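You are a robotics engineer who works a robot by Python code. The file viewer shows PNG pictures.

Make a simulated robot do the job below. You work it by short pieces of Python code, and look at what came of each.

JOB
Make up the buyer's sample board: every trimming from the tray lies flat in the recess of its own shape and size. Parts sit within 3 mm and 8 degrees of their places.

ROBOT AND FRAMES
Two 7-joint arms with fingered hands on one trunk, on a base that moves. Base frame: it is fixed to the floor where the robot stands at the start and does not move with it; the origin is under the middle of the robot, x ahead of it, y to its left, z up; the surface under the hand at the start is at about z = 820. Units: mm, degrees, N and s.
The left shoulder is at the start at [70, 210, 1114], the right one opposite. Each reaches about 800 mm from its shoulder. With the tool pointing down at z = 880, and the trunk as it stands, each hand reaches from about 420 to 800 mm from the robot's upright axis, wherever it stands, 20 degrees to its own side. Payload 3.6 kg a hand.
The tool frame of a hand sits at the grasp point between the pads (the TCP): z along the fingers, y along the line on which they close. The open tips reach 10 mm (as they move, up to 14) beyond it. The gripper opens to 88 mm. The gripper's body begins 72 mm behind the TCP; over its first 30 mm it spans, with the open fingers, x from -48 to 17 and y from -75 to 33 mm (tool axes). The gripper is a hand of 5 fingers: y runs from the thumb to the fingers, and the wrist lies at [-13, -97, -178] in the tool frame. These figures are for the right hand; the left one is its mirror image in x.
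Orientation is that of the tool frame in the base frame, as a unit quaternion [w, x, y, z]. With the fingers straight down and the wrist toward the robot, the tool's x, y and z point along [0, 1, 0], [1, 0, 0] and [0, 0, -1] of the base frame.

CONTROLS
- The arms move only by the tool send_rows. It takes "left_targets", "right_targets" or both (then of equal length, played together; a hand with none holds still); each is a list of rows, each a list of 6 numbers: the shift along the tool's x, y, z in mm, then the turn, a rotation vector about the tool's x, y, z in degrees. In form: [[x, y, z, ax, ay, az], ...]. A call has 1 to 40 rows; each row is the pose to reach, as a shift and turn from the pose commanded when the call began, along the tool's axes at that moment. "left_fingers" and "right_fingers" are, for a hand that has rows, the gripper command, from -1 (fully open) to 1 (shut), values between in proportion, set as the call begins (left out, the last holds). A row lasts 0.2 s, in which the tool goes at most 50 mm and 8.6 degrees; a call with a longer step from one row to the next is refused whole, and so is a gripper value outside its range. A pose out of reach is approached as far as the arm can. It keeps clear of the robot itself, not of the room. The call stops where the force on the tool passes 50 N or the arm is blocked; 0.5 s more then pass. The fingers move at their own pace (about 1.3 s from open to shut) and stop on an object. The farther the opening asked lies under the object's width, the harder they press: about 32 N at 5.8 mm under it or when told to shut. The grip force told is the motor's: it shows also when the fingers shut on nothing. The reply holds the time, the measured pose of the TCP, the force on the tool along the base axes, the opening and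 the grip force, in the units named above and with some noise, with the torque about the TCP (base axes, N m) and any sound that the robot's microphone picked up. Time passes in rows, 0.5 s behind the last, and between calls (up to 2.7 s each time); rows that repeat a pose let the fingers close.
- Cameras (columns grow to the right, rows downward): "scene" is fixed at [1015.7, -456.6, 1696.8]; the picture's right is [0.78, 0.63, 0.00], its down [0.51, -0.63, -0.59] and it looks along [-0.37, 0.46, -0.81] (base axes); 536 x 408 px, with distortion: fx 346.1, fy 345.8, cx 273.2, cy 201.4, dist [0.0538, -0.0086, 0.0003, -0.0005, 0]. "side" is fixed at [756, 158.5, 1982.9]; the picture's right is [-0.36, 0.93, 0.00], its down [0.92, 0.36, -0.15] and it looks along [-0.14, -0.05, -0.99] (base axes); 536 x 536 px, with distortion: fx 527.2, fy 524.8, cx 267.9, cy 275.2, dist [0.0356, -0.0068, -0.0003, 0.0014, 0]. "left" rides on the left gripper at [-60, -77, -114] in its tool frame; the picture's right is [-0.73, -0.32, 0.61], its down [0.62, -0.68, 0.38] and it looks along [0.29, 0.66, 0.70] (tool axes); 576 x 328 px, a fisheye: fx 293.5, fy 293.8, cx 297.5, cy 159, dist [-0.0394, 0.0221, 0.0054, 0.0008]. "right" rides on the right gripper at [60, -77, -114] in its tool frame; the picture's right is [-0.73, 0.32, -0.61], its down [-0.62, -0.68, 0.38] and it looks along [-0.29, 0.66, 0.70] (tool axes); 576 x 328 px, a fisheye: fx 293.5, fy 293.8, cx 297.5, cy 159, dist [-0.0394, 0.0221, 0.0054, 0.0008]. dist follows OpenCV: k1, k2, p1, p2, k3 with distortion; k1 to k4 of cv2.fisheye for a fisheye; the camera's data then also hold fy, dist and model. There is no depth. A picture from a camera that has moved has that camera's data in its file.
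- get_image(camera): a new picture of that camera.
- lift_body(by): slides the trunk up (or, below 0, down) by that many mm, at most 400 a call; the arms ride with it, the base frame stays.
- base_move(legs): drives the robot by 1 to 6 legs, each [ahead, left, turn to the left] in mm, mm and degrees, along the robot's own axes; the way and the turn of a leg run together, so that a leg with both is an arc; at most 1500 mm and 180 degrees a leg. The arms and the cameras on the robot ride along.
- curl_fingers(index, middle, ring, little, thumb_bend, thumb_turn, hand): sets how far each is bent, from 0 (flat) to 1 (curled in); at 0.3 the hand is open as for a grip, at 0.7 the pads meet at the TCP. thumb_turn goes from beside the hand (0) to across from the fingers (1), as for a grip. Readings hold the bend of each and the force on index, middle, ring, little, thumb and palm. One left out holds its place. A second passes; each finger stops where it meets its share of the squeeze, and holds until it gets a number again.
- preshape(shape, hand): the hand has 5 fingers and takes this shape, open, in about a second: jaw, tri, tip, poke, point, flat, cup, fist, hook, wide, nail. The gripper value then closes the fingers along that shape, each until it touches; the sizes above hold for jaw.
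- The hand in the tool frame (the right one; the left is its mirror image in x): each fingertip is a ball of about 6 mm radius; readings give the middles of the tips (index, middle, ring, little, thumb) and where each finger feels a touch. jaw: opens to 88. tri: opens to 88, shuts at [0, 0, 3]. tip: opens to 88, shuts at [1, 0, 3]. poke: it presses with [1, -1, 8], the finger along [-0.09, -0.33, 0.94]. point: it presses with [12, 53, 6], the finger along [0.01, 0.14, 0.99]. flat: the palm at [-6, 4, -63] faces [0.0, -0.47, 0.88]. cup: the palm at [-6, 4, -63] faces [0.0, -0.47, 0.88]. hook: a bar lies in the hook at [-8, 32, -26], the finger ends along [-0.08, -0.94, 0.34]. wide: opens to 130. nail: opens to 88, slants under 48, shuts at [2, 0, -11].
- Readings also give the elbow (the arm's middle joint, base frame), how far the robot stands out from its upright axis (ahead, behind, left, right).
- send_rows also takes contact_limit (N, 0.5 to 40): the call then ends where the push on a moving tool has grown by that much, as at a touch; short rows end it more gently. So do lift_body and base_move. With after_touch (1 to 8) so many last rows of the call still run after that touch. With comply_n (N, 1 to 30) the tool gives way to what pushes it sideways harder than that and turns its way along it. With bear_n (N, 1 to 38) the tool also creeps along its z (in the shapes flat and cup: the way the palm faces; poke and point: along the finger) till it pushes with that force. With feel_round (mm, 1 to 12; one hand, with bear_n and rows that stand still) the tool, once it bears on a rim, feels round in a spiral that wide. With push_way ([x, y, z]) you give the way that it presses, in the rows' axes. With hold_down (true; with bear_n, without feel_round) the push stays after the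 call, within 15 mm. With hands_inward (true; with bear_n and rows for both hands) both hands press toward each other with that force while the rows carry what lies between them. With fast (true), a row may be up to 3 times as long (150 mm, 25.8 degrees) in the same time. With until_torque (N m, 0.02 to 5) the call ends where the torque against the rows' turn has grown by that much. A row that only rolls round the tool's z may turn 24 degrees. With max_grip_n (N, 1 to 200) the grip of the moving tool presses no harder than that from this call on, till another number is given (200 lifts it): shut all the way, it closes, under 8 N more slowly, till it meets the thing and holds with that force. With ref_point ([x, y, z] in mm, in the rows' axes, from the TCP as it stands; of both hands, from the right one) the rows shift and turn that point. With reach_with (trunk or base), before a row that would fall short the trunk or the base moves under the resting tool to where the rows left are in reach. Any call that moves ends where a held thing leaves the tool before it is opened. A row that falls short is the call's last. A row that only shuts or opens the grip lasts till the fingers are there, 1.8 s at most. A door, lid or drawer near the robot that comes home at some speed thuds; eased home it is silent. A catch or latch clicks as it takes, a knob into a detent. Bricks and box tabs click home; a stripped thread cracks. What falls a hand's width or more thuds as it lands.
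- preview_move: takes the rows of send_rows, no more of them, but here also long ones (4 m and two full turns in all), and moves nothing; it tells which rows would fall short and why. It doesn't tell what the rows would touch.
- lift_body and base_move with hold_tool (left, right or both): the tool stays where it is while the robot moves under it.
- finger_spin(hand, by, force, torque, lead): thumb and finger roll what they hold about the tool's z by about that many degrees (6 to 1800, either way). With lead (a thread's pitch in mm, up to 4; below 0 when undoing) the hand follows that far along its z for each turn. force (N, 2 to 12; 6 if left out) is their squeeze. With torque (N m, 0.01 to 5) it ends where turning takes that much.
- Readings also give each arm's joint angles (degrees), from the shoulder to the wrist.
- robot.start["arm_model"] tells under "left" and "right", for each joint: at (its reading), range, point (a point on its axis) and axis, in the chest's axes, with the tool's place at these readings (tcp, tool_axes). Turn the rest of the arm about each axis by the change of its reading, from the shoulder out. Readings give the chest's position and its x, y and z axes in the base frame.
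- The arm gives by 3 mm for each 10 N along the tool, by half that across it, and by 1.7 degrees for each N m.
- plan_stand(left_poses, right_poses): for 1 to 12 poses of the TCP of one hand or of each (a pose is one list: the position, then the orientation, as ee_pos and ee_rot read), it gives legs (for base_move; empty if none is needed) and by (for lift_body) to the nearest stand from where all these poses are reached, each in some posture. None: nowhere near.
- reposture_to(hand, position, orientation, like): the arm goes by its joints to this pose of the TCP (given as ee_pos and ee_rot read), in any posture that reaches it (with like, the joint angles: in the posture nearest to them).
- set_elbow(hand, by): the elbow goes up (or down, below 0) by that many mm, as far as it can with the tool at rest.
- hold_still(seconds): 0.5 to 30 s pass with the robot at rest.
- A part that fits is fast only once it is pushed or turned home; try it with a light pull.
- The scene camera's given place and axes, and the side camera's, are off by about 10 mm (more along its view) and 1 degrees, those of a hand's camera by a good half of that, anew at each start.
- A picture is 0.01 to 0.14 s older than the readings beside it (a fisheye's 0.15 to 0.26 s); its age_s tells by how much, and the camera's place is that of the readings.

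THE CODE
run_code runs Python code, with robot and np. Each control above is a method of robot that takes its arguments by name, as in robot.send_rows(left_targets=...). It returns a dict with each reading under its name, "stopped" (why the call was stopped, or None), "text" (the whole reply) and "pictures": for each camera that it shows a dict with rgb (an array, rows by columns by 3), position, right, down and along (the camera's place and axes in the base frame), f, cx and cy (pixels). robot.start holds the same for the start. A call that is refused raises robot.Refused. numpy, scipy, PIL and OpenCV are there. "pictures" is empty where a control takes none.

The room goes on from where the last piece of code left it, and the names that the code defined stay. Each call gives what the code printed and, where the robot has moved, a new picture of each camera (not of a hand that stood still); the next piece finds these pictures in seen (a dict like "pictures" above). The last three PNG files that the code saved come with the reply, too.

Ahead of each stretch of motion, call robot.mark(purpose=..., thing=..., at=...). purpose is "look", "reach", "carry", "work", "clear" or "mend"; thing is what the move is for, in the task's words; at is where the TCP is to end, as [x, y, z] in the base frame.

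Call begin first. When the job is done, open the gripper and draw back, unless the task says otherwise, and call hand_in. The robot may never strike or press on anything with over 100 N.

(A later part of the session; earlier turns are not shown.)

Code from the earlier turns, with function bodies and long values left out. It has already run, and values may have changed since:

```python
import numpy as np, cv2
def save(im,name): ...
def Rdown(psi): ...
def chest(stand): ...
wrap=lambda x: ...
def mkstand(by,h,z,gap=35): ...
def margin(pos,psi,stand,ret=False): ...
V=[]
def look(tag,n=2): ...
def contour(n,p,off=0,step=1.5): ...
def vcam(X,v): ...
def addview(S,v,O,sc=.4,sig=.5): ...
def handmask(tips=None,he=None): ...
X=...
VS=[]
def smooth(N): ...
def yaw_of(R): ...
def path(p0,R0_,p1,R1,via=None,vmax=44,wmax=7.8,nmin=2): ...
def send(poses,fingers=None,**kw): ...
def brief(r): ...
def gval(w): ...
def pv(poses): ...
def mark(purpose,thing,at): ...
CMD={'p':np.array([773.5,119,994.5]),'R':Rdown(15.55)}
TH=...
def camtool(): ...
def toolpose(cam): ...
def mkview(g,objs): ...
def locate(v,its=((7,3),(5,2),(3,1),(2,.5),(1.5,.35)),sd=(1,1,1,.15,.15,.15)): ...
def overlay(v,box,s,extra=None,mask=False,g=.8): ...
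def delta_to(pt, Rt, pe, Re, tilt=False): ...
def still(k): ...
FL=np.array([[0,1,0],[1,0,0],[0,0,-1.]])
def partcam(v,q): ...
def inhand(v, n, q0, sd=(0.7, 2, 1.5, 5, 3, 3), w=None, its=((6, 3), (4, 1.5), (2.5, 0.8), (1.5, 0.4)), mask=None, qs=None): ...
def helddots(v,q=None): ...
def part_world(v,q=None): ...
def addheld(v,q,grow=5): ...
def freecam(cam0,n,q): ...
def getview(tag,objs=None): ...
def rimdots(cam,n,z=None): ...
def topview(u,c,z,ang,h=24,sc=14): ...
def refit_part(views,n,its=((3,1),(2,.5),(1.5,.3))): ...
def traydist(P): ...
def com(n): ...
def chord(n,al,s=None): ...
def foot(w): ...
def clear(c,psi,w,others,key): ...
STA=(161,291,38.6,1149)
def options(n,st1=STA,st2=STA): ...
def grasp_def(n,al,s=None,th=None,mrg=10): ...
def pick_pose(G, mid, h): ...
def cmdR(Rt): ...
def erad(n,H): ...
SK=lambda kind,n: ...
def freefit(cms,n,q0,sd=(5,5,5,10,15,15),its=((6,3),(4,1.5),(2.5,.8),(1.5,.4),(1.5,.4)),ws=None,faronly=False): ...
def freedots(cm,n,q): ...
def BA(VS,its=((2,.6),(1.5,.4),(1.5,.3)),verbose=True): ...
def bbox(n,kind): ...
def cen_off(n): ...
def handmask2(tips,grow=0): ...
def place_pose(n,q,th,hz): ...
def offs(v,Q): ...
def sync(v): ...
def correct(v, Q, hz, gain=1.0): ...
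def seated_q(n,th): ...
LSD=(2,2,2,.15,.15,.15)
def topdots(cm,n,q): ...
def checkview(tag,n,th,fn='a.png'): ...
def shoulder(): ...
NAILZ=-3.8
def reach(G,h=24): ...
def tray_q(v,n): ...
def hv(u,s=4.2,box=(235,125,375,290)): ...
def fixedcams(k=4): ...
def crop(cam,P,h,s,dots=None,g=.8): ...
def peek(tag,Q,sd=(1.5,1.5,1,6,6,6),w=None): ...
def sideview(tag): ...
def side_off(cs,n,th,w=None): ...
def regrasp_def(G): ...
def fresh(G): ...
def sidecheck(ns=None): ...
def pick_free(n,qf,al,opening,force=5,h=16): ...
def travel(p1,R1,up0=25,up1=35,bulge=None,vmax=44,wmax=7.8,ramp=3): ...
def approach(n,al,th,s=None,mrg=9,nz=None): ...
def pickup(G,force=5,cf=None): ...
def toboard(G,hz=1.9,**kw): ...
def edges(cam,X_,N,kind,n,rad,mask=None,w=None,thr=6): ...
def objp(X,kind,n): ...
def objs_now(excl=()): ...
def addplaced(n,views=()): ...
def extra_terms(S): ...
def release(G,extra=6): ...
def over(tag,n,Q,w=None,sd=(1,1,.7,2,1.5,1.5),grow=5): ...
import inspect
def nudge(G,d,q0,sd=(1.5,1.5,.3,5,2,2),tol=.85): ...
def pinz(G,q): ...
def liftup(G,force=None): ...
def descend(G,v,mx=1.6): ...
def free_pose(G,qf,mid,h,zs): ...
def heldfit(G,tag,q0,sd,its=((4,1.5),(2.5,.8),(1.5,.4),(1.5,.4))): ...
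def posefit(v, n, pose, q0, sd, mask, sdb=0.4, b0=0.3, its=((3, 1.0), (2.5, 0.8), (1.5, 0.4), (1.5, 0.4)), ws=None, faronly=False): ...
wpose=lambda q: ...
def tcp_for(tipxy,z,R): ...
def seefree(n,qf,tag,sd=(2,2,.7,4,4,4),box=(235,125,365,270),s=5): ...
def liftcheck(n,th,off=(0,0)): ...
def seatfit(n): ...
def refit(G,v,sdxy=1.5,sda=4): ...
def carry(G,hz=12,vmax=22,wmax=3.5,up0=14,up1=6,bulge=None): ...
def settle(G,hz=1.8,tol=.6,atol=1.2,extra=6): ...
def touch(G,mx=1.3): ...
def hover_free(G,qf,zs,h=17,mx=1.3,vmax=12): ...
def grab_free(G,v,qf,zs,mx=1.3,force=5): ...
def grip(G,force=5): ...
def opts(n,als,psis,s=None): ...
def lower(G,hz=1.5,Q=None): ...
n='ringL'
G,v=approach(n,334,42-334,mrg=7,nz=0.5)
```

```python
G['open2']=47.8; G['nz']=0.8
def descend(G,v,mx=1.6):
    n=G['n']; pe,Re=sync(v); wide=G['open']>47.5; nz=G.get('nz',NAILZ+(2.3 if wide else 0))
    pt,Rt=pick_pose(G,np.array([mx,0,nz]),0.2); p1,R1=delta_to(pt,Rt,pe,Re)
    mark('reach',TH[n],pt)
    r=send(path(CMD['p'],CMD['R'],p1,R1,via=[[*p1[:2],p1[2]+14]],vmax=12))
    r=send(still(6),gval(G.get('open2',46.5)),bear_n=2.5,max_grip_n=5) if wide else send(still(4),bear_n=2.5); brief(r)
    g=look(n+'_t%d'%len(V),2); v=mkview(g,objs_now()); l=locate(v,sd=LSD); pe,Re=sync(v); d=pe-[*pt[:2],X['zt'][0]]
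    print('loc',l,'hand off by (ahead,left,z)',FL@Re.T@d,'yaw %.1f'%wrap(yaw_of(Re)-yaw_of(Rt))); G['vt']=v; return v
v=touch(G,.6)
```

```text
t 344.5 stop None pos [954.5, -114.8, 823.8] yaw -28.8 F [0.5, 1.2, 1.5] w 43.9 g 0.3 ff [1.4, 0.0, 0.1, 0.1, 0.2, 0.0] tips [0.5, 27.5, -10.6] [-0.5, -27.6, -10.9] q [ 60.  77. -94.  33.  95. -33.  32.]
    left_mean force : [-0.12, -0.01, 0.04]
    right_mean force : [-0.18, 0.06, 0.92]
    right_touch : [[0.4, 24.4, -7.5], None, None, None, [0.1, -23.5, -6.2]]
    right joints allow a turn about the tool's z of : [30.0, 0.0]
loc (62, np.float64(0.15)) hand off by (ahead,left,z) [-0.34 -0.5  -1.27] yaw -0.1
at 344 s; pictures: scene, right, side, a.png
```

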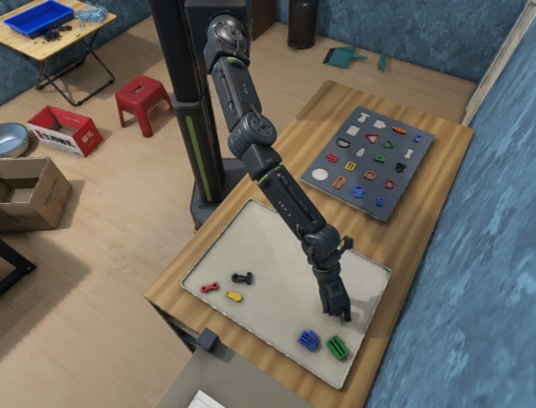

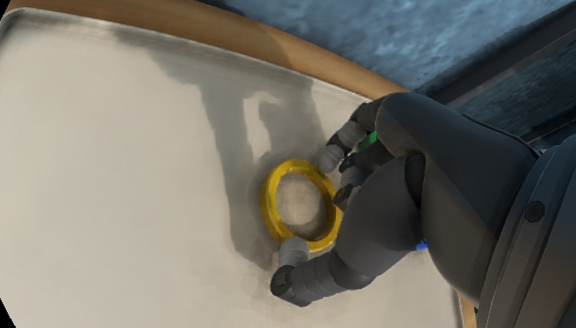

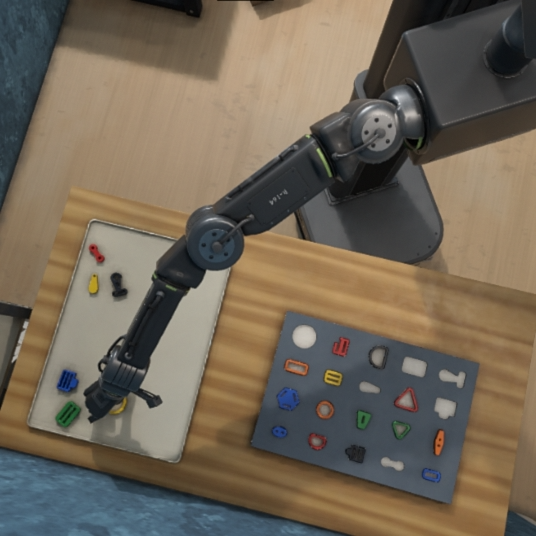

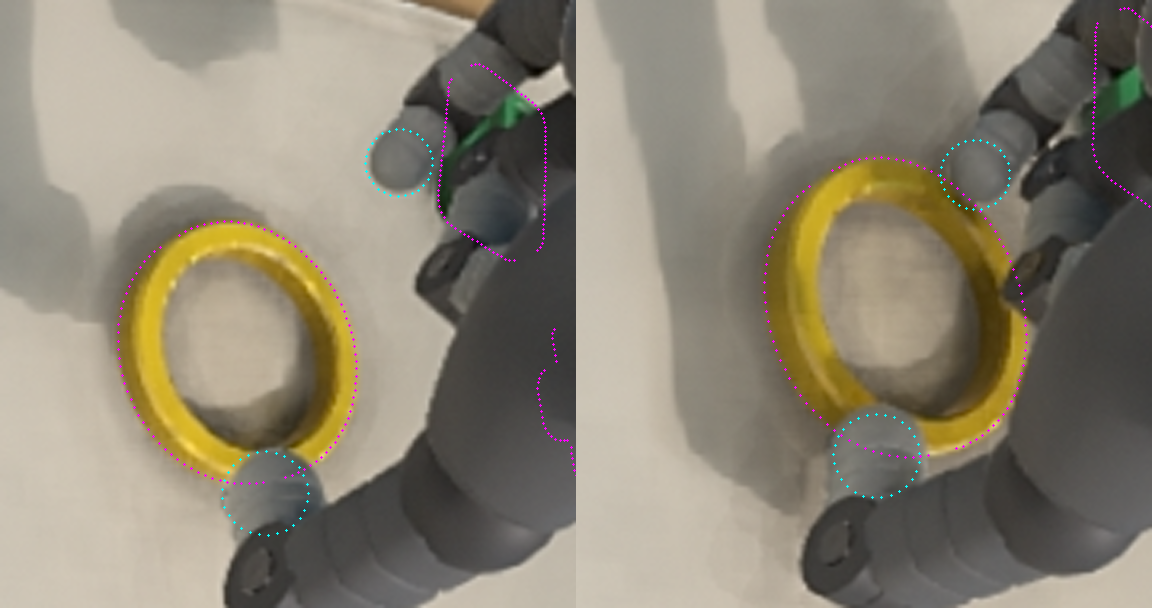

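```python
mark('reach',TH[n],CMD['p']-[0,0,3.5])
r=send([(CMD['p']+[0,0,.5],CMD['R'])]*2,gval(48.3),max_grip_n=200); brief(r)
r=send(still(5),bear_n=2.5); brief(r)
g=look(n+'_t%d'%len(V),2); v=mkview(g,objs_now()); l=locate(v,sd=LSD); pe,Re=sync(v); pt,Rt=pick_pose(G,np.array([.6,0,0]),0); d=pe-pt
print('loc',l,'hand off by (ahead,left,z)',FL@Re.T@d); G['vt']=v
save(overlay(v,(200,110,380,300),3.2),'a.png')
```

```text
t 345.7 stop None pos [955.1, -113.8, 824.1] yaw -28.8 F [0.3, 0.2, -0.7] w 48.5 g 0.0 ff [0.0, 0.0, 0.0, 0.1, 0.0, 0.0] tips [-0.1, 29.7, -10.3] [0.4, -31.6, -10.6] q [ 60.  77. -94.  33.  95. -33.  32.]
    right joints allow a turn about the tool's z of : [30.0, -10.0]
t 347.0 stop None pos [956.3, -114.5, 820.2] yaw -28.9 F [0.2, 0.5, 1.2] w 48.5 g 0.1 ff [0.8, 0.0, 0.0, 0.1, 0.6, 0.0] tips [-0.1, 29.7, -10.3] [0.4, -31.6, -10.6] q [ 60.  76. -94.  32.  96. -33.  31.]
    left_mean force : [-0.02, 0.14, 0.12]
    right_mean force : [0.03, 0.04, 0.14]
    right_touch : [[3.1, 29.3, -4.0], None, None, None, [-2.0, -27.1, -4.8]]
    right joints allow a turn about the tool's z of : [20.0, 0.0]
loc (64, np.float64(0.24)) hand off by (ahead,left,z) [ 0.36 -0.08 -5.29]
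at 347 s; pictures: scene, right, side, a.png
```

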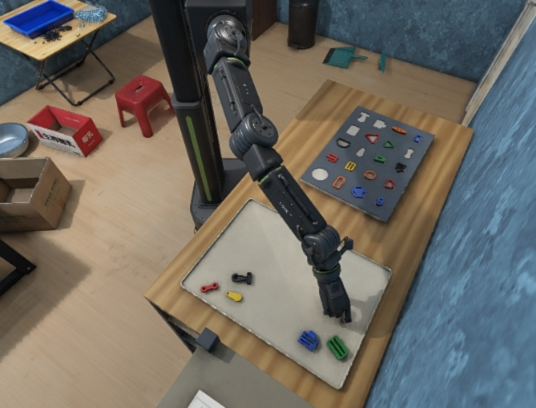

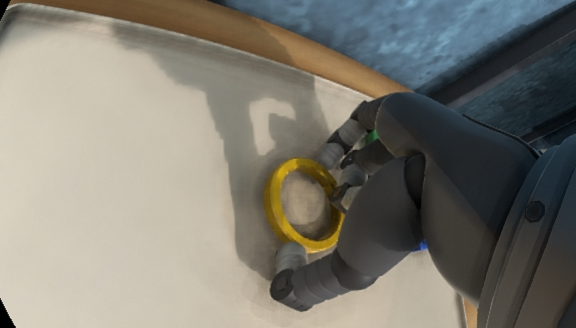

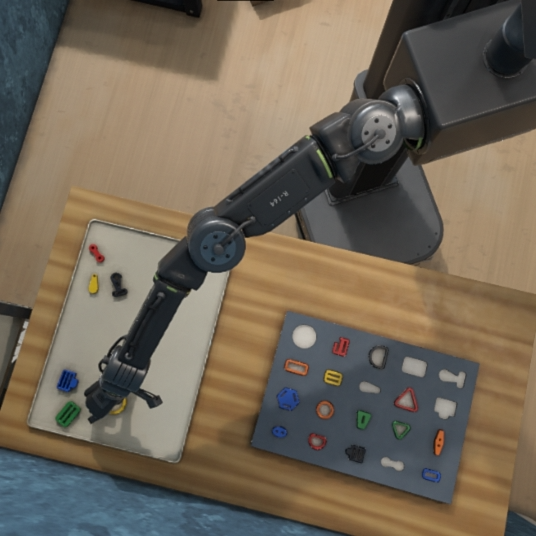

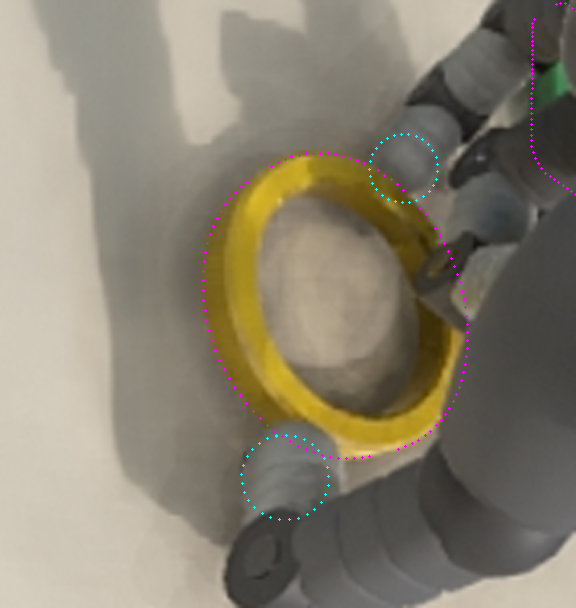

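```python
ok=pickup(G,5); print(ok)
```

```text
t 348.4 stop None pos [954.5, -114.5, 821.4] yaw -28.8 F [-0.5, -0.9, 2.7] w 44.6 g 4.7 ff [8.5, 0.0, 0.0, 0.0, 6.7, 0.0] tips [0.3, 28.9, -10.1] [1.2, -27.1, -10.6] q [ 60.  76. -94.  32.  96. -32.  32.]
    left_mean force : [-0.16, -0.08, -0.11]
    right_mean force : [0.02, -0.71, 2.43]
    right_touch : [[1.2, 26.7, -9.3], None, None, None, [0.9, -22.6, -11.6]]
    right joints allow a turn about the tool's z of : [20.0, 0.0]
part width 48.4
before [ 0.16  0.98  9.79 26.05  0.    0.  ] 
held   [ 1.16  0.89  9.83 26.24 -0.91  0.31] (61, np.float64(0.15)) H [7.94 0.88]
t 349.8 stop None pos [954.8, -114.6, 841.7] yaw -28.8 F [-0.3, -0.1, -1.0] w 45.6 g 4.5 ff [6.1, 0.0, 0.0, 0.0, 6.0, 0.0] tips [-0.1, 29.9, -10.0] [1.2, -27.1, -10.6] q [ 64.  80. -94.  37.  90. -35.  35.]
    right_touch : [[0.1, 25.5, -10.0], None, None, None, [1.1, -23.1, -11.0]]
    right joints allow a turn about the tool's z of : [30.0, -10.0]
lifted [ 1.29  0.82  9.82 26.21 -1.53  1.5 ] (62, np.float64(0.18))
True
at 350 s; pictures: scene, right, side, a.png
```

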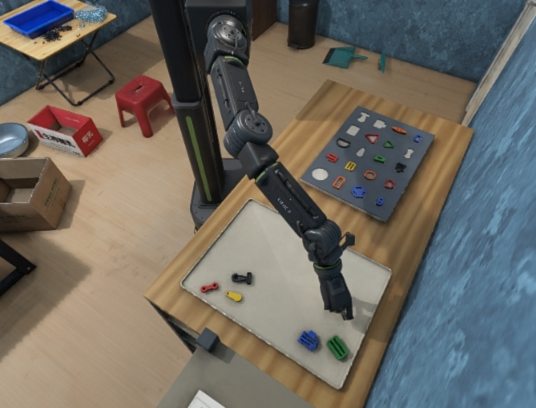

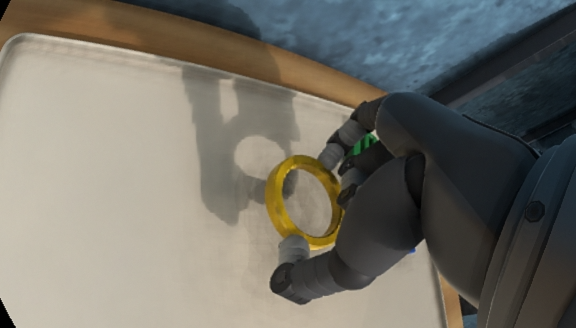

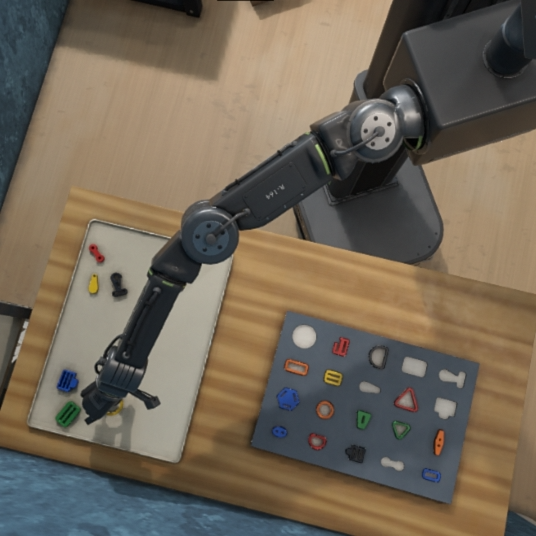

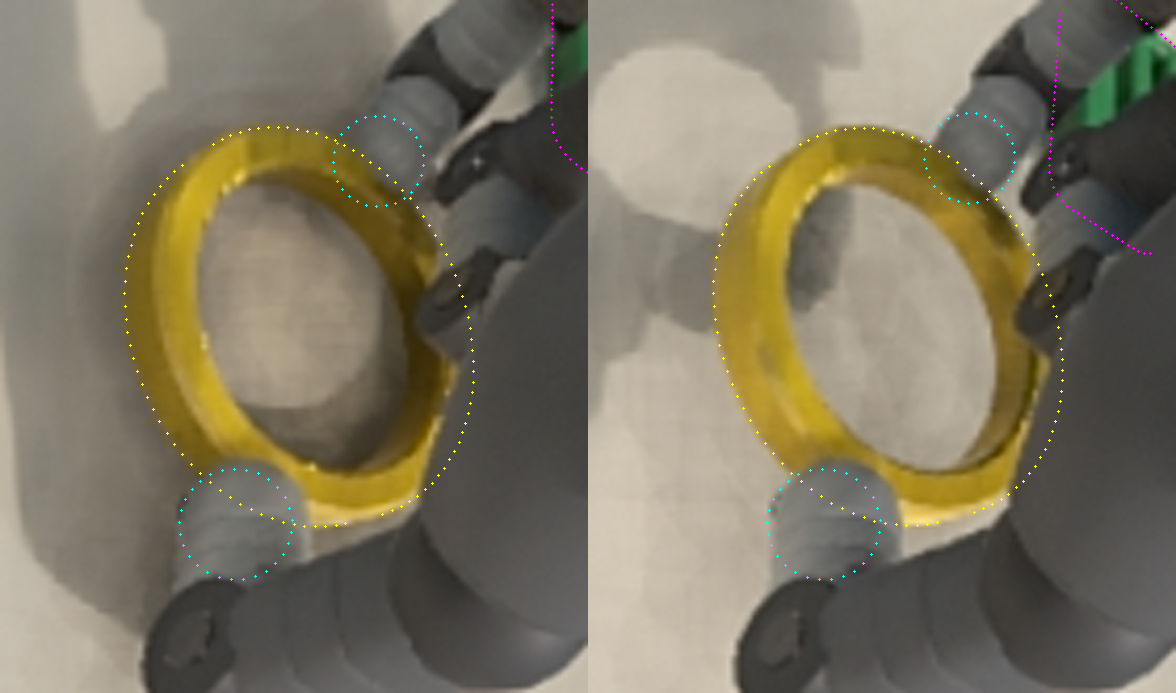

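```python
G['Q'][2]=9.6; v=toboard(G,hz=2.3,up0=10,up1=6)
```

```text
t 355.2 stop None pos [683.2, 209.5, 843.7] yaw 41.8 F [1.4, 0.5, -0.5] w 43.8 g 5.1 ff [5.7, 0.0, 0.0, 0.0, 5.7, 0.0] tips [-0.5, 29.1, -9.5] [0.9, -28.1, -11.3] q [ 64. 104. -98. 131.  38. -32.  52.]
    right_touch : [[0.6, 24.4, -10.4], None, None, None, [0.8, -22.8, -10.8]]
    right joints allow a turn about the tool's z of : [50.0, -10.0]
rows 26 took 4.9
loc (304, np.float64(0.38)) inhand [ 0.96  1.25  9.65 26.24  0.87 -0.68] (67, np.float64(0.25)) offset (x,y,height,turn) [-1.35  0.04 12.02  0.  ]
  refit (array([ 1.11,  0.96,  9.61, 26.24,  0.05,  0.14]), np.float64(0.31), 67, np.float64(0.33)) offset [-1.   -0.07 11.93  0.  ]
t 356.6 stop None pos [684.7, 207.9, 834.1] yaw 41.8 F [-0.2, -0.8, 1.0] w 44.0 g 5.1 ff [7.2, 0.0, 0.0, 0.0, 6.0, 0.1] tips [-0.5, 29.1, -9.5] [-0.7, -26.9, -10.6] q [  64.  102. -100.  130.   36.  -31.   54.]
    left_mean force : [-0.08, -0.02, -0.17]
    right_mean force : [-0.29, -0.13, 0.52]
    right_touch : [[1.0, 26.2, -8.9], None, None, None, [-0.8, -22.8, -11.3]]
    right joints allow a turn about the tool's z of : [50.0, -10.0]
loc (269, np.float64(0.48)) inhand [ 1.27  0.86  9.64 26.23  0.54 -0.64] (63, np.float64(0.21)) offset (x,y,height,turn) [0.18 0.1  2.75 0.  ]
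  refit (array([ 1.38,  0.42,  9.63, 26.19, -0.29,  0.04]), np.float64(0.52), 62, np.float64(0.18)) offset [ 0.55 -0.15  2.74  0.  ]
at 357 s; pictures: scene, right, side, a.png
```

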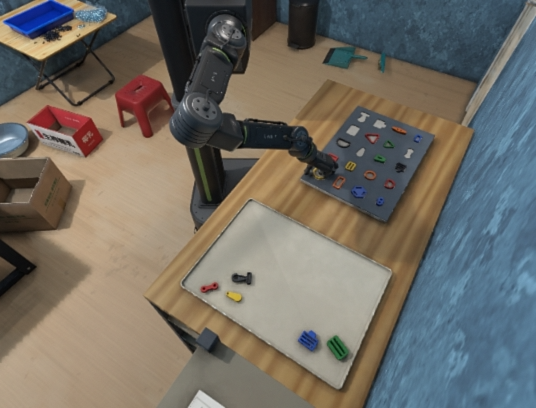

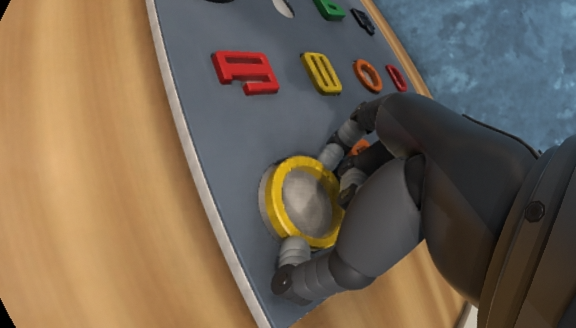

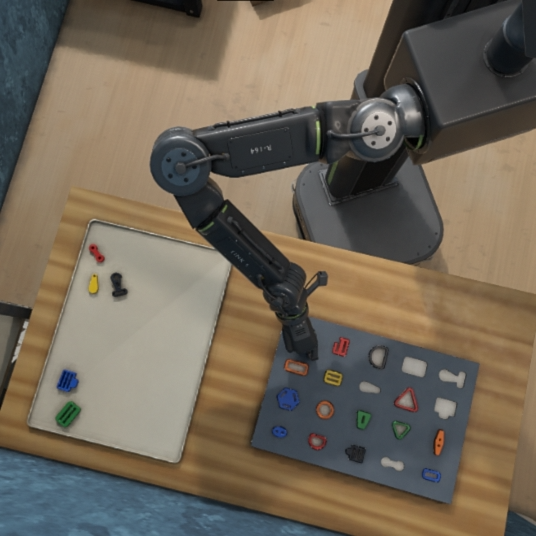

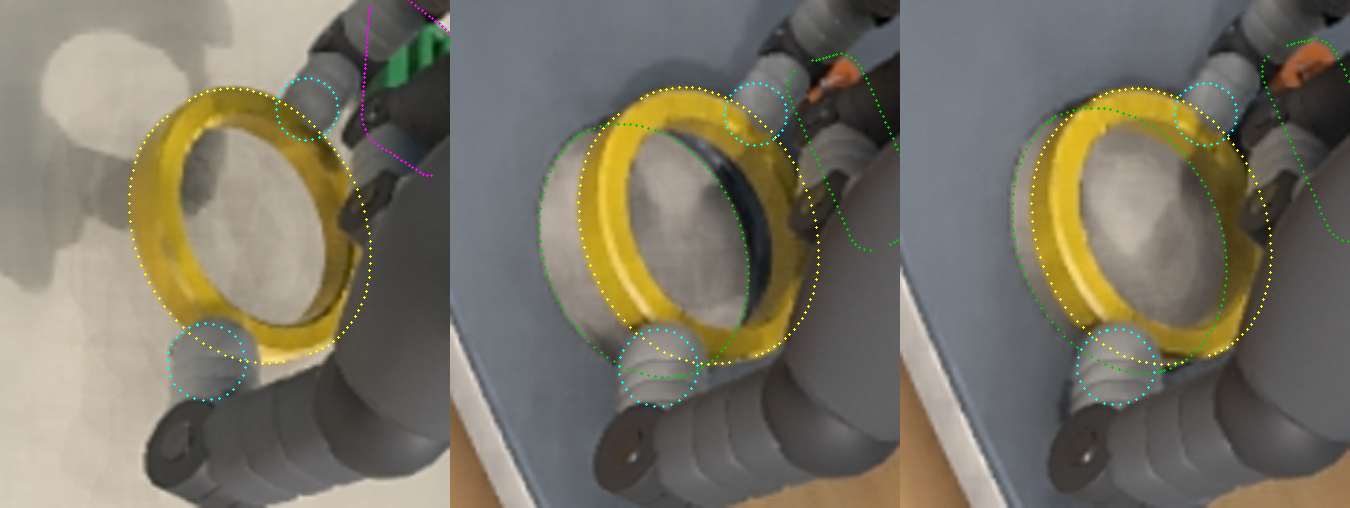

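```python
v=settle(G,tol=.65,extra=1.2)
```

```text
t 359.0 stop None pos [685.6, 209.0, 856.8] yaw 41.8 F [-0.3, -0.2, -0.8] w 49.7 g 0.1 ff [0.0, 0.0, 0.0, 0.1, 0.0, 0.0] tips [0.3, 31.1, -9.8] [0.1, -30.9, -10.1] q [ 63. 105. -95. 132.  43. -33.  49.]
    right joints allow a turn about the tool's z of : [50.0, -10.0]
if seated: offset [1.14 1.12] turn 0.0 (75, np.float64(0.35)) loc (304, np.float64(0.34)) (on the rim it would seem shifted by [1.91 0.14] )
6-dof off [ 0.13  0.87  0.96 -0.1  -0.83  0.26] (np.float64(0.35), 133, np.float64(0.19)) | top edges only [-0.77  0.82  1.43 -0.03 -1.02 -1.1 ] (np.float64(0.42), 76, np.float64(0.16))
at 359 s; pictures: scene, right, side, a.png
```

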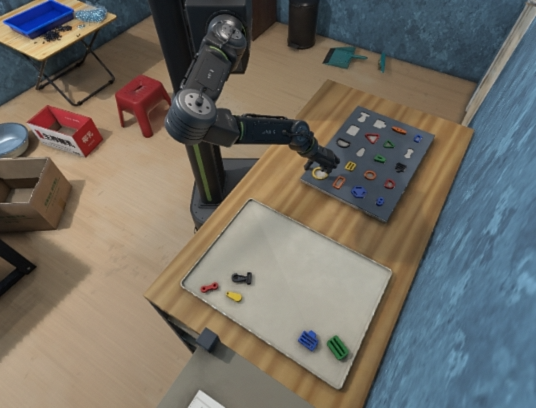

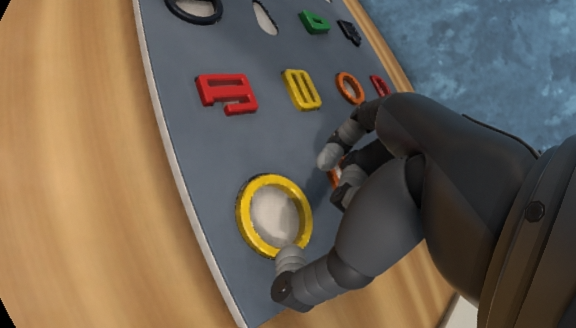

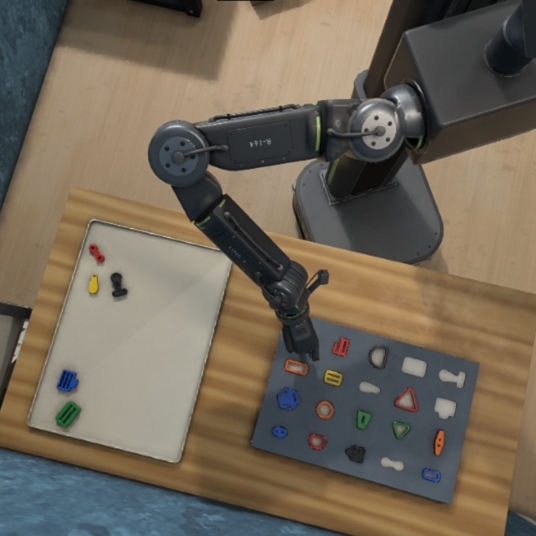

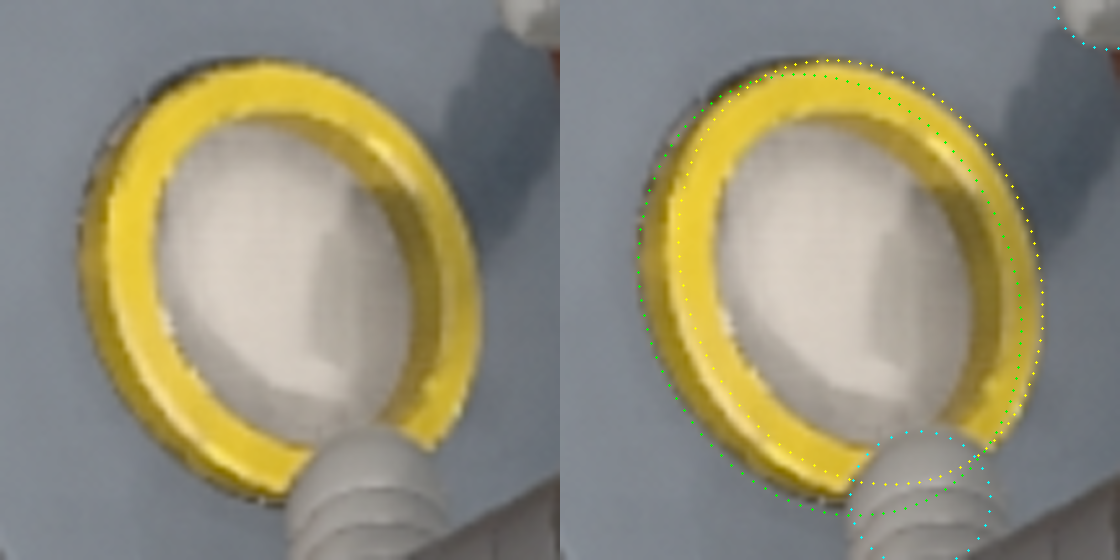

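```python
from PIL import Image, ImageDraw
W=Image.new('RGB',(1500,620),'white'); d=ImageDraw.Draw(W)
for i,m in enumerate(['snap','bone','pull','sliderL','ladderB']):
    P,N=contour(m,X['t:'+m],-X['h:'+m][1]); c=np.array([150+300*i,150]); 
    for p in P: q=c+p*[4.5,-4.5]; d.ellipse([q[0]-1,q[1]-1,q[0]+1,q[1]+1],fill='black')
    q=c+com(m)*[4.5,-4.5]; d.ellipse([q[0]-3,q[1]-3,q[0]+3,q[1]+3],fill='red'); d.line([c[0]-140,c[1],c[0]+140,c[1]],fill='grey')
    for t in range(-30,31,10): d.line([c[0]+t*4.5,c[1]-4,c[0]+t*4.5,c[1]+4],fill='blue')
    print(m,X['s:'+m],com(m),X['p:'+m],X['r:'+m],X['h:'+m])
    # best hand picture of it
    best=None
    for u in VS:
        if ('p',m) in u['objs'] and vcam(X,u).model=='fisheye':
            cm=vcam(X,u); Pw=np.array([*X['p:'+m][:2],828.]); uv=cm.proj(Pw)
            if 40<uv[0]<536 and 40<uv[1]<288 and not u['mask'][int(uv[1]),int(uv[0])]:
                dist=np.linalg.norm(cm.p-Pw)
                if best is None or dist<best[0]: best=(dist,cm,Pw)
    if best: W.paste(Image.fromarray(crop(best[1],best[2],37,4,g=.6).astype(np.uint8)),(300*i,310))
W.save('a.png')
for sx in range(-16,17,4): print(sx,'snap %.1f'%chord('snap',90,(sx,0))[1],'bone %.1f'%chord('bone',90,(sx,0))[1],'pull %.1f'%chord('pull',90,(sx,0))[1])
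```

```text
snap [-10.4   16.22   5.78   5.32  28.63  11.8 ] [-0.63  0.  ] [ 723.67 -209.02 -143.36] [653.17 529.05 -84.43] [8.38 0.78]
bone [23.58  9.69  6.29] [0. 0.] [ 675.13 -281.18   56.6 ] [862.78 467.49  95.57] [7.88 0.91]
pull [19.79  5.81 10.76  5.95 10.82] [-0.76  0.  ] [ 742.12 -257.96   17.68] [735.8  372.07 -84.51] [7.7  0.99]
sliderL [24.76 16.8   7.13] [0. 0.] [1011.59 -196.01  -16.87] [660.14 447.5   95.54] [8.38 0.88]
ladderB [11.49 21.24  3.38 21.41 10.42  7.12] [-0.99  0.  ] [ 949.64 -224.11   92.79] [718.17 533.49   5.6 ] [9.44 0.86]
-16 snap 30.8 bone 17.0 pull 11.4
-12 snap 26.2 bone 17.0 pull 12.8
-8 snap 11.0 bone 13.0 pull 14.2
-4 snap 13.0 bone 10.6 pull 15.6
0 snap 14.8 bone 10.6 pull 17.0
4 snap 16.6 bone 10.6 pull 18.2
8 snap 18.4 bone 13.0 pull 19.6
12 snap 20.4 bone 17.0 pull 18.8
16 snap 21.8 bone 17.0 pull 13.8
at 359 s; pictures: a.png
```

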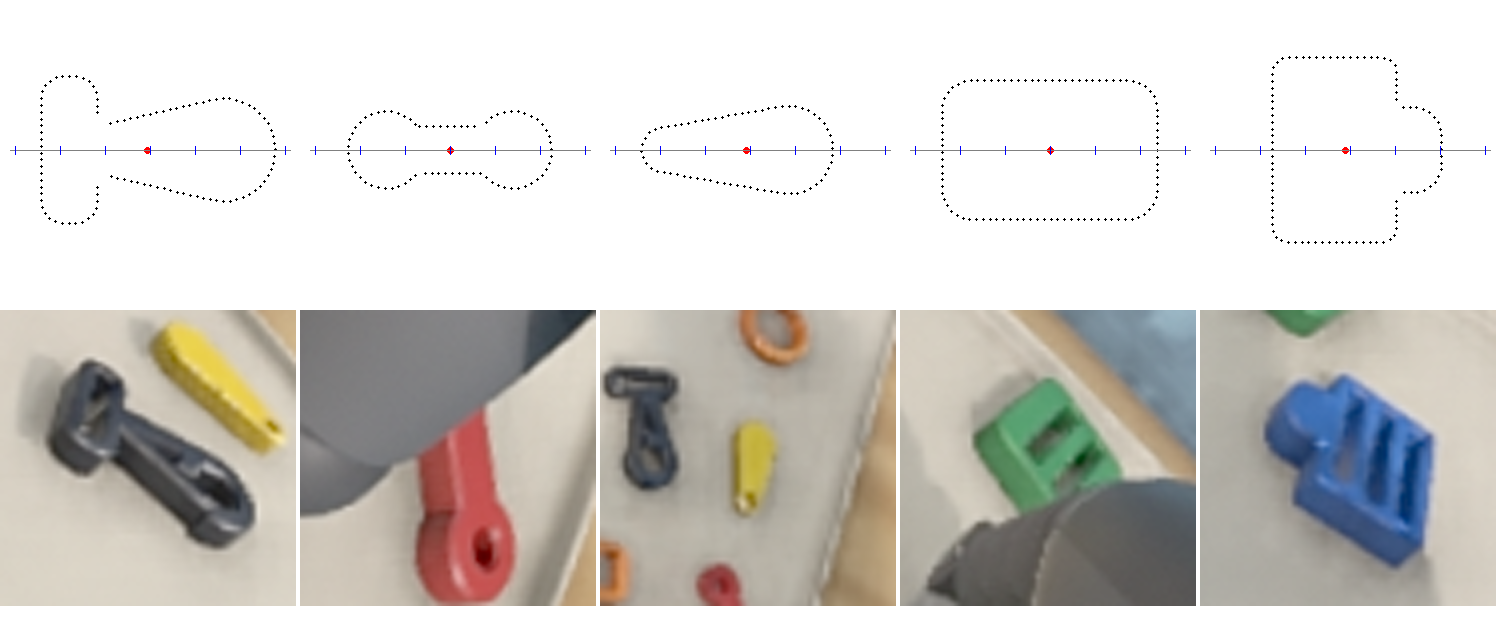

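```python
opts('snap',(90,),(5.6,),s=(-3,0)); opts('bone',(270,90),(5.6,))
for m,al in (('snap',90),('bone',270)):
    P=X['p:'+m]; th=X['r:'+m][2] if m=='snap' else X['r:'+m][2]
    a=(np.array([*P[:2],845.]),Rdown(P[2]+al)); b=(np.array([*X['r:'+m][:2],834.]),Rdown(th+al)); print(m,wrap(P[2]+al),wrap(th+al))
    print(pv([a,b])[:300])
```

```text
snap pick al 90 psi -53 w 13.4 reach 31 [('pull', 12), ('bone', 55)]
   place psi 5.6 reach 12 [('triL', 69), ('', 99)]
bone pick al 270 psi -33 w 10.6 reach 23 [('rim', 9), ('pull', 28)]
bone pick al 90 psi 147 w 10.6 reach -99 [('rim', -1), ('pull', 25)]
   place psi 5.6 reach 25 [('triS', 10), ('ladderK', 50)]
snap -53.36224947427792 5.570148182175274
right hand would fall short: row 2 (row 2: joint 1, 2 at its end (1 is at the shoulder); short by 142.0 mm and 11.0 degrees; another posture of the arm reaches the last pose; with reach_with the robot looks for a place from which the rows are in reach)
bone -33.395365024135 5.567740154454668
every row is in reach
at 359 s; pictures: scene, side
```

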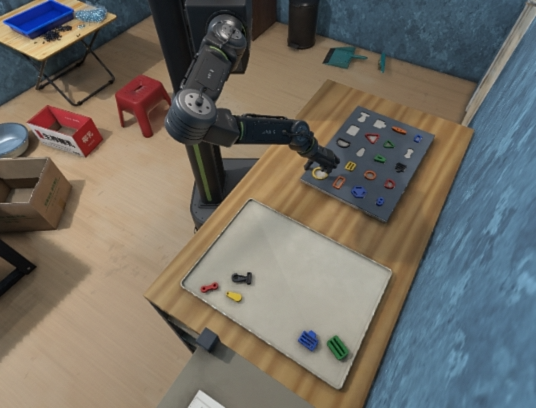

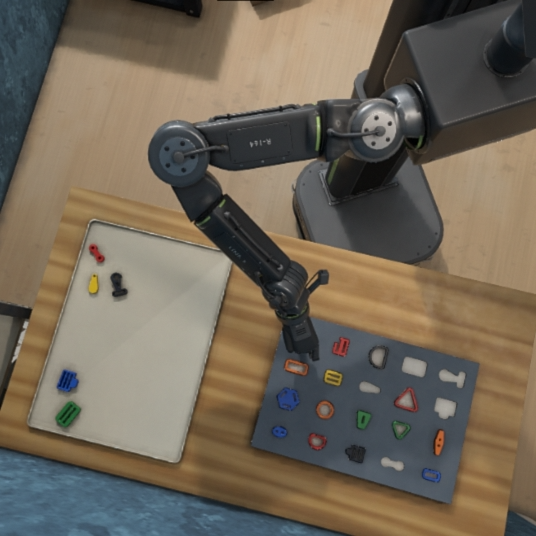

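```python
P=X['p:snap']; a=(np.array([*P[:2],843.]),Rdown(P[2]+90)); pb=np.array([*X['r:snap'][:2],845.]); Rb=Rdown(5.6); print(shoulder(),STA)
for b in (40,80,130,180):
    d=pb-a[0]; d[2]=0; nrm=np.array([d[1],-d[0],0])/np.linalg.norm(d)
    ps=path(a[0],a[1],pb,Rb,via=[a[0]+d*.12+nrm*b+[0,0,14],pb-d*.12+nrm*b+[0,0,6]],vmax=24,wmax=3.5,ramp=5)
    print(b,len(ps),pv([a]+ps[::2]+[ps[-1],(pb-[0,0,11],Rb)])[:250])
print(margin(np.array([*X['r:snap'][:2],834.]),5.6,STA,True))
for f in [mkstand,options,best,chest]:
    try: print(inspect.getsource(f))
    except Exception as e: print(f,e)
```

```text
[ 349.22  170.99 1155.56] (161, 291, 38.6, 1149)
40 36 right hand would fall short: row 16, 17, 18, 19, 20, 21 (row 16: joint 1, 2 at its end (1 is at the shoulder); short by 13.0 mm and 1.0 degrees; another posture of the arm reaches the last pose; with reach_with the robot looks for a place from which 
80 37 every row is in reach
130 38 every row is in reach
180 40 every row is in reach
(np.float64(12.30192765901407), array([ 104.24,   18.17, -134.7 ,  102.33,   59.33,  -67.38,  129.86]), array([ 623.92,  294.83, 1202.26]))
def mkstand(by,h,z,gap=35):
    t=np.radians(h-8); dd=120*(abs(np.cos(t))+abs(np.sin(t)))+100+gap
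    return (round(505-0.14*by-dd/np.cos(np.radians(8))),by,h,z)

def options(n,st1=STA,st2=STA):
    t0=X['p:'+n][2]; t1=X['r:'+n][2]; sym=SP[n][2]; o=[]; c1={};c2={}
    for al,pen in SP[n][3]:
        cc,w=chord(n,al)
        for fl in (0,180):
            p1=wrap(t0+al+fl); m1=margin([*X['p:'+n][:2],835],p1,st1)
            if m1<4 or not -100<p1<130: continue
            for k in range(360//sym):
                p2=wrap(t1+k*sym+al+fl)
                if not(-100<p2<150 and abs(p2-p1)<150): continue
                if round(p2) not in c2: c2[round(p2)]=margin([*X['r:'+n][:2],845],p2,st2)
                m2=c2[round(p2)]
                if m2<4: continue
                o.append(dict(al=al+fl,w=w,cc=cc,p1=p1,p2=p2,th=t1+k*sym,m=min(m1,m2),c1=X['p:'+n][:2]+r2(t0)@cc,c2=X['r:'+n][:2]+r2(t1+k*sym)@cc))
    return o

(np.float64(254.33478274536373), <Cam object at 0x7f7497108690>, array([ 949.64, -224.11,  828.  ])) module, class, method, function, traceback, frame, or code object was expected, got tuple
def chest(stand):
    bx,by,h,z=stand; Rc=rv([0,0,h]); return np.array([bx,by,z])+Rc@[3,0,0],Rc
at 359 s; pictures: scene, side
```

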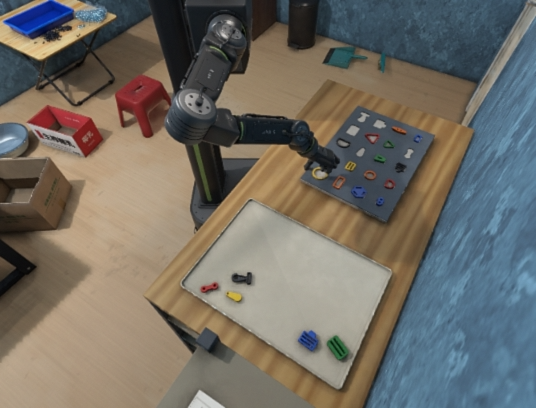

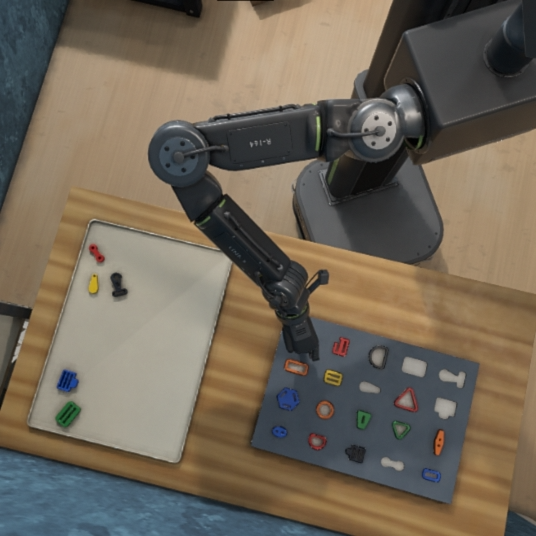

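```python
n='bone'
G,v=approach(n,270,X['r:'+n][2],mrg=9)
if v is not None: save(G['im'],'a.png')
```

```text
w 10.6 psi -33 -> 6 tray [] board []
t 362.6 stop None pos [673.9, -282.4, 846.5] yaw -33.4 F [-0.3, -0.2, -0.2] w 19.5 g 0.1 ff [0.0, 0.0, 0.0, 0.0, 0.1, 0.1] tips [2.6, 16.2, -11.2] [2.4, -15.7, -10.6] q [  37.  120. -116.   82.   79.    6.   68.]
    right joints allow a turn about the tool's z of : [110.0, -60.0]
loc (200, np.float64(0.29)) [-2.07 -0.73 -2.05  0.02  0.   -0.06] hand off by [-1.68  0.03  1.67]
H [7.71 0.87] w 10.8
at 363 s; pictures: scene, right, side, a.png
```

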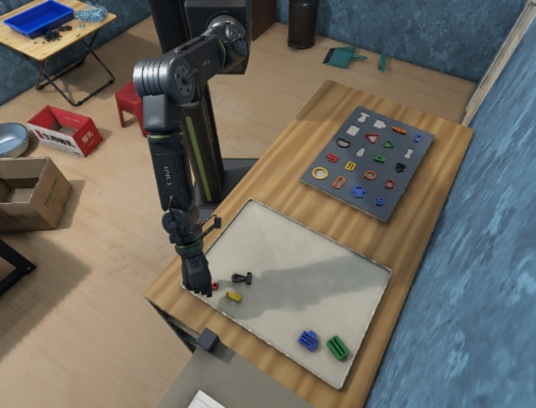

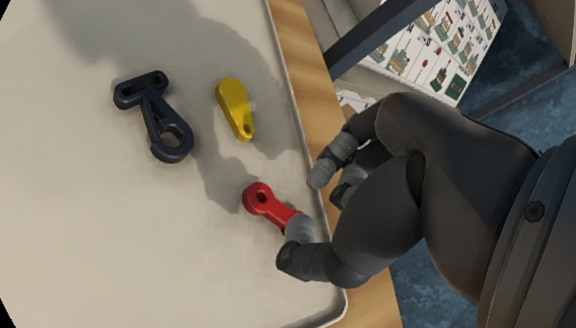

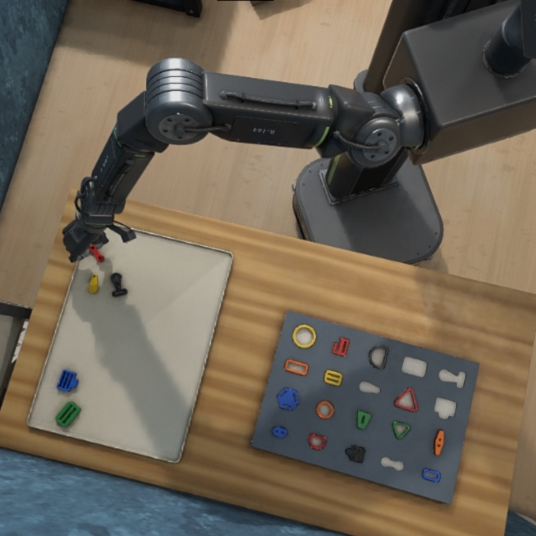

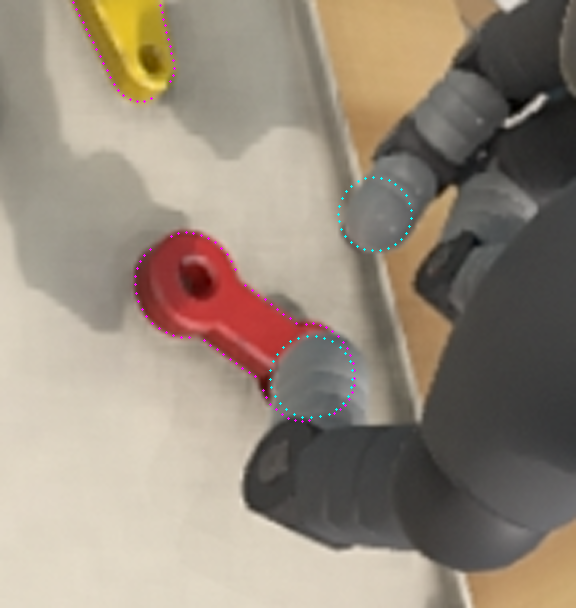

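```python
pb=np.array([*X['r:bone'][:2],845.]); Rb=Rdown(5.6)
sv=dict(CMD); ps=travel(pb,Rb,up0=14,up1=6,vmax=24,wmax=3.5,ramp=5); print(None if ps is None else len(ps))
if ps is not None:
    print(pv([(CMD['p']-[0,0,28],CMD['R']),(CMD['p']-[0,0,5],CMD['R'])]+ps[::2]+[ps[-1],(pb-[0,0,11],Rb)])[:250])
    v=touch(G,1.8)
```

```text
38
every row is in reach
t 365.3 stop None pos [676.8, -281.9, 819.5] yaw -33.5 F [1.2, 0.0, 1.7] w 19.5 g 0.2 ff [1.3, 0.0, 0.0, 0.0, 0.6, 0.1] tips [2.6, 16.2, -11.2] [1.2, -15.9, -11.7] q [  50.  118. -123.   78.   83.    2.   59.]
    left_mean force : [-0.02, -0.12, -0.01]
    right_mean force : [-0.1, -0.19, 0.45]
    right_touch : [[4.8, 12.6, -5.5], None, None, None, [-0.7, -12.5, -5.3]]
    right joints allow a turn about the tool's z of : [0.0, 0.0]
loc (193, np.float64(0.3)) hand off by (ahead,left,z) [ 1.15  0.75 -5.81] yaw -0.2
at 365 s; pictures: scene, right, side, a.png
```

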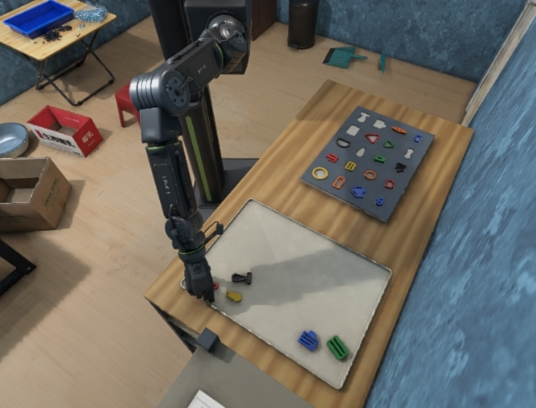

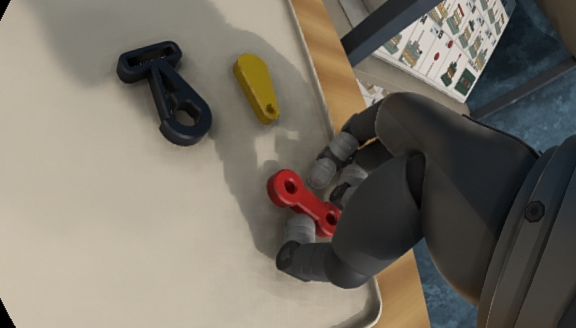

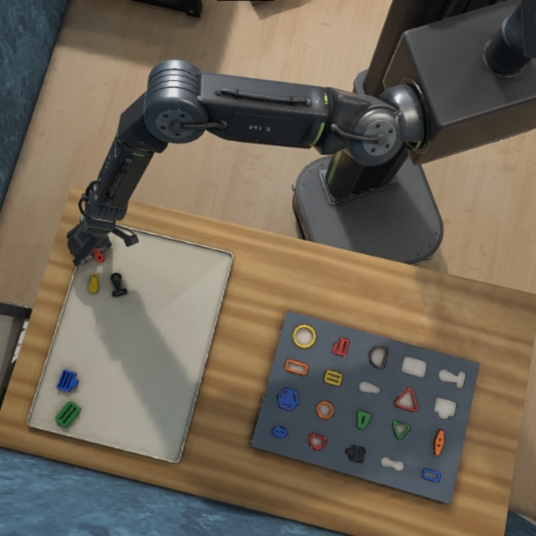

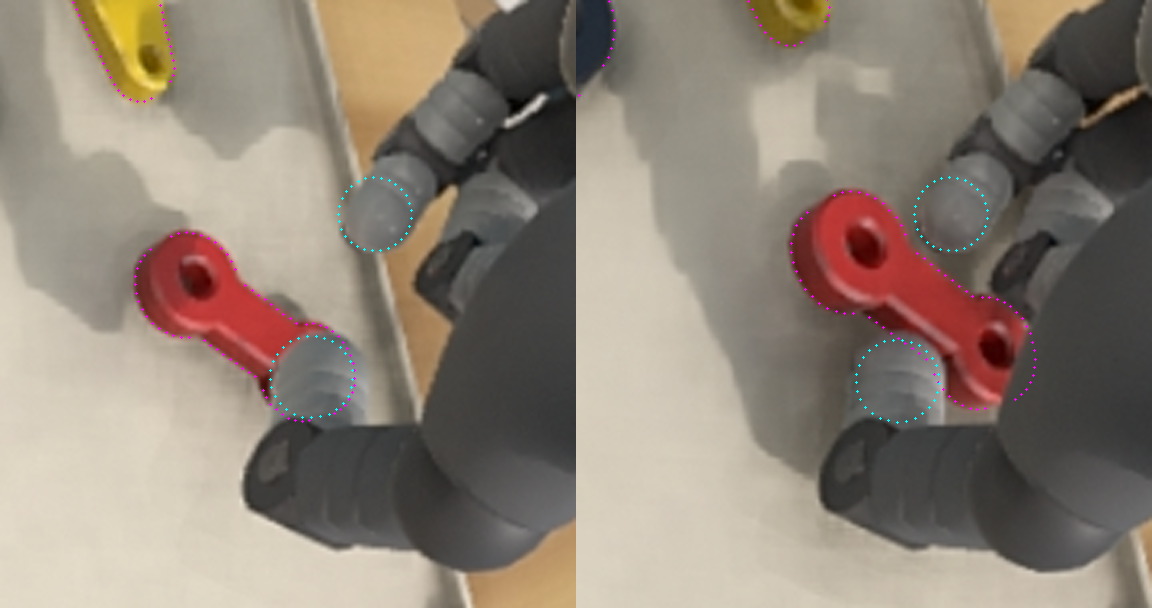

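```python
ok=pickup(G,5); print(ok)
```

```text
t 366.5 stop None pos [676.7, -282.2, 819.0] yaw -33.5 F [-0.3, -0.2, 2.3] w 9.0 g 5.1 ff [4.9, 0.0, 0.0, 0.1, 3.3, 0.0] tips [3.4, 7.5, -11.0] [2.2, -12.7, -12.4] q [  50.  118. -123.   78.   83.    2.   59.]
    left_mean force : [-0.04, -0.18, 0.02]
    right_mean force : [0.3, -0.54, 2.46]
    right_touch : [[3.6, 7.0, -9.8], None, None, None, [1.8, -7.6, -11.6]]
    right joints allow a turn about the tool's z of : [0.0, 0.0]
part width 10.8
before [-0.84  1.25 10.3  90.16  0.    0.  ] 
held   [-1.03  1.62 10.37 93.31  0.34 -1.21] (41, np.float64(0.18)) H [7.73 0.86]
t 367.5 stop None pos [675.1, -282.3, 839.8] yaw -33.5 F [-0.2, 0.4, -0.3] w 6.8 g 4.8 ff [4.1, 0.1, 0.0, 0.1, 4.2, 0.0] tips [3.6, 8.0, -9.9] [1.9, -10.4, -11.8] q [  39.  119. -117.   80.   80.    6.   66.]
    right_touch : [[1.5, 3.7, -11.0], None, None, None, [2.6, -6.9, -10.9]]
    right joints allow a turn about the tool's z of : [110.0, -60.0]
lifted [-1.22  1.94 10.23 92.24 -0.68  2.01] (41, np.float64(0.24))
True
at 368 s; pictures: scene, right, side, a.png
```

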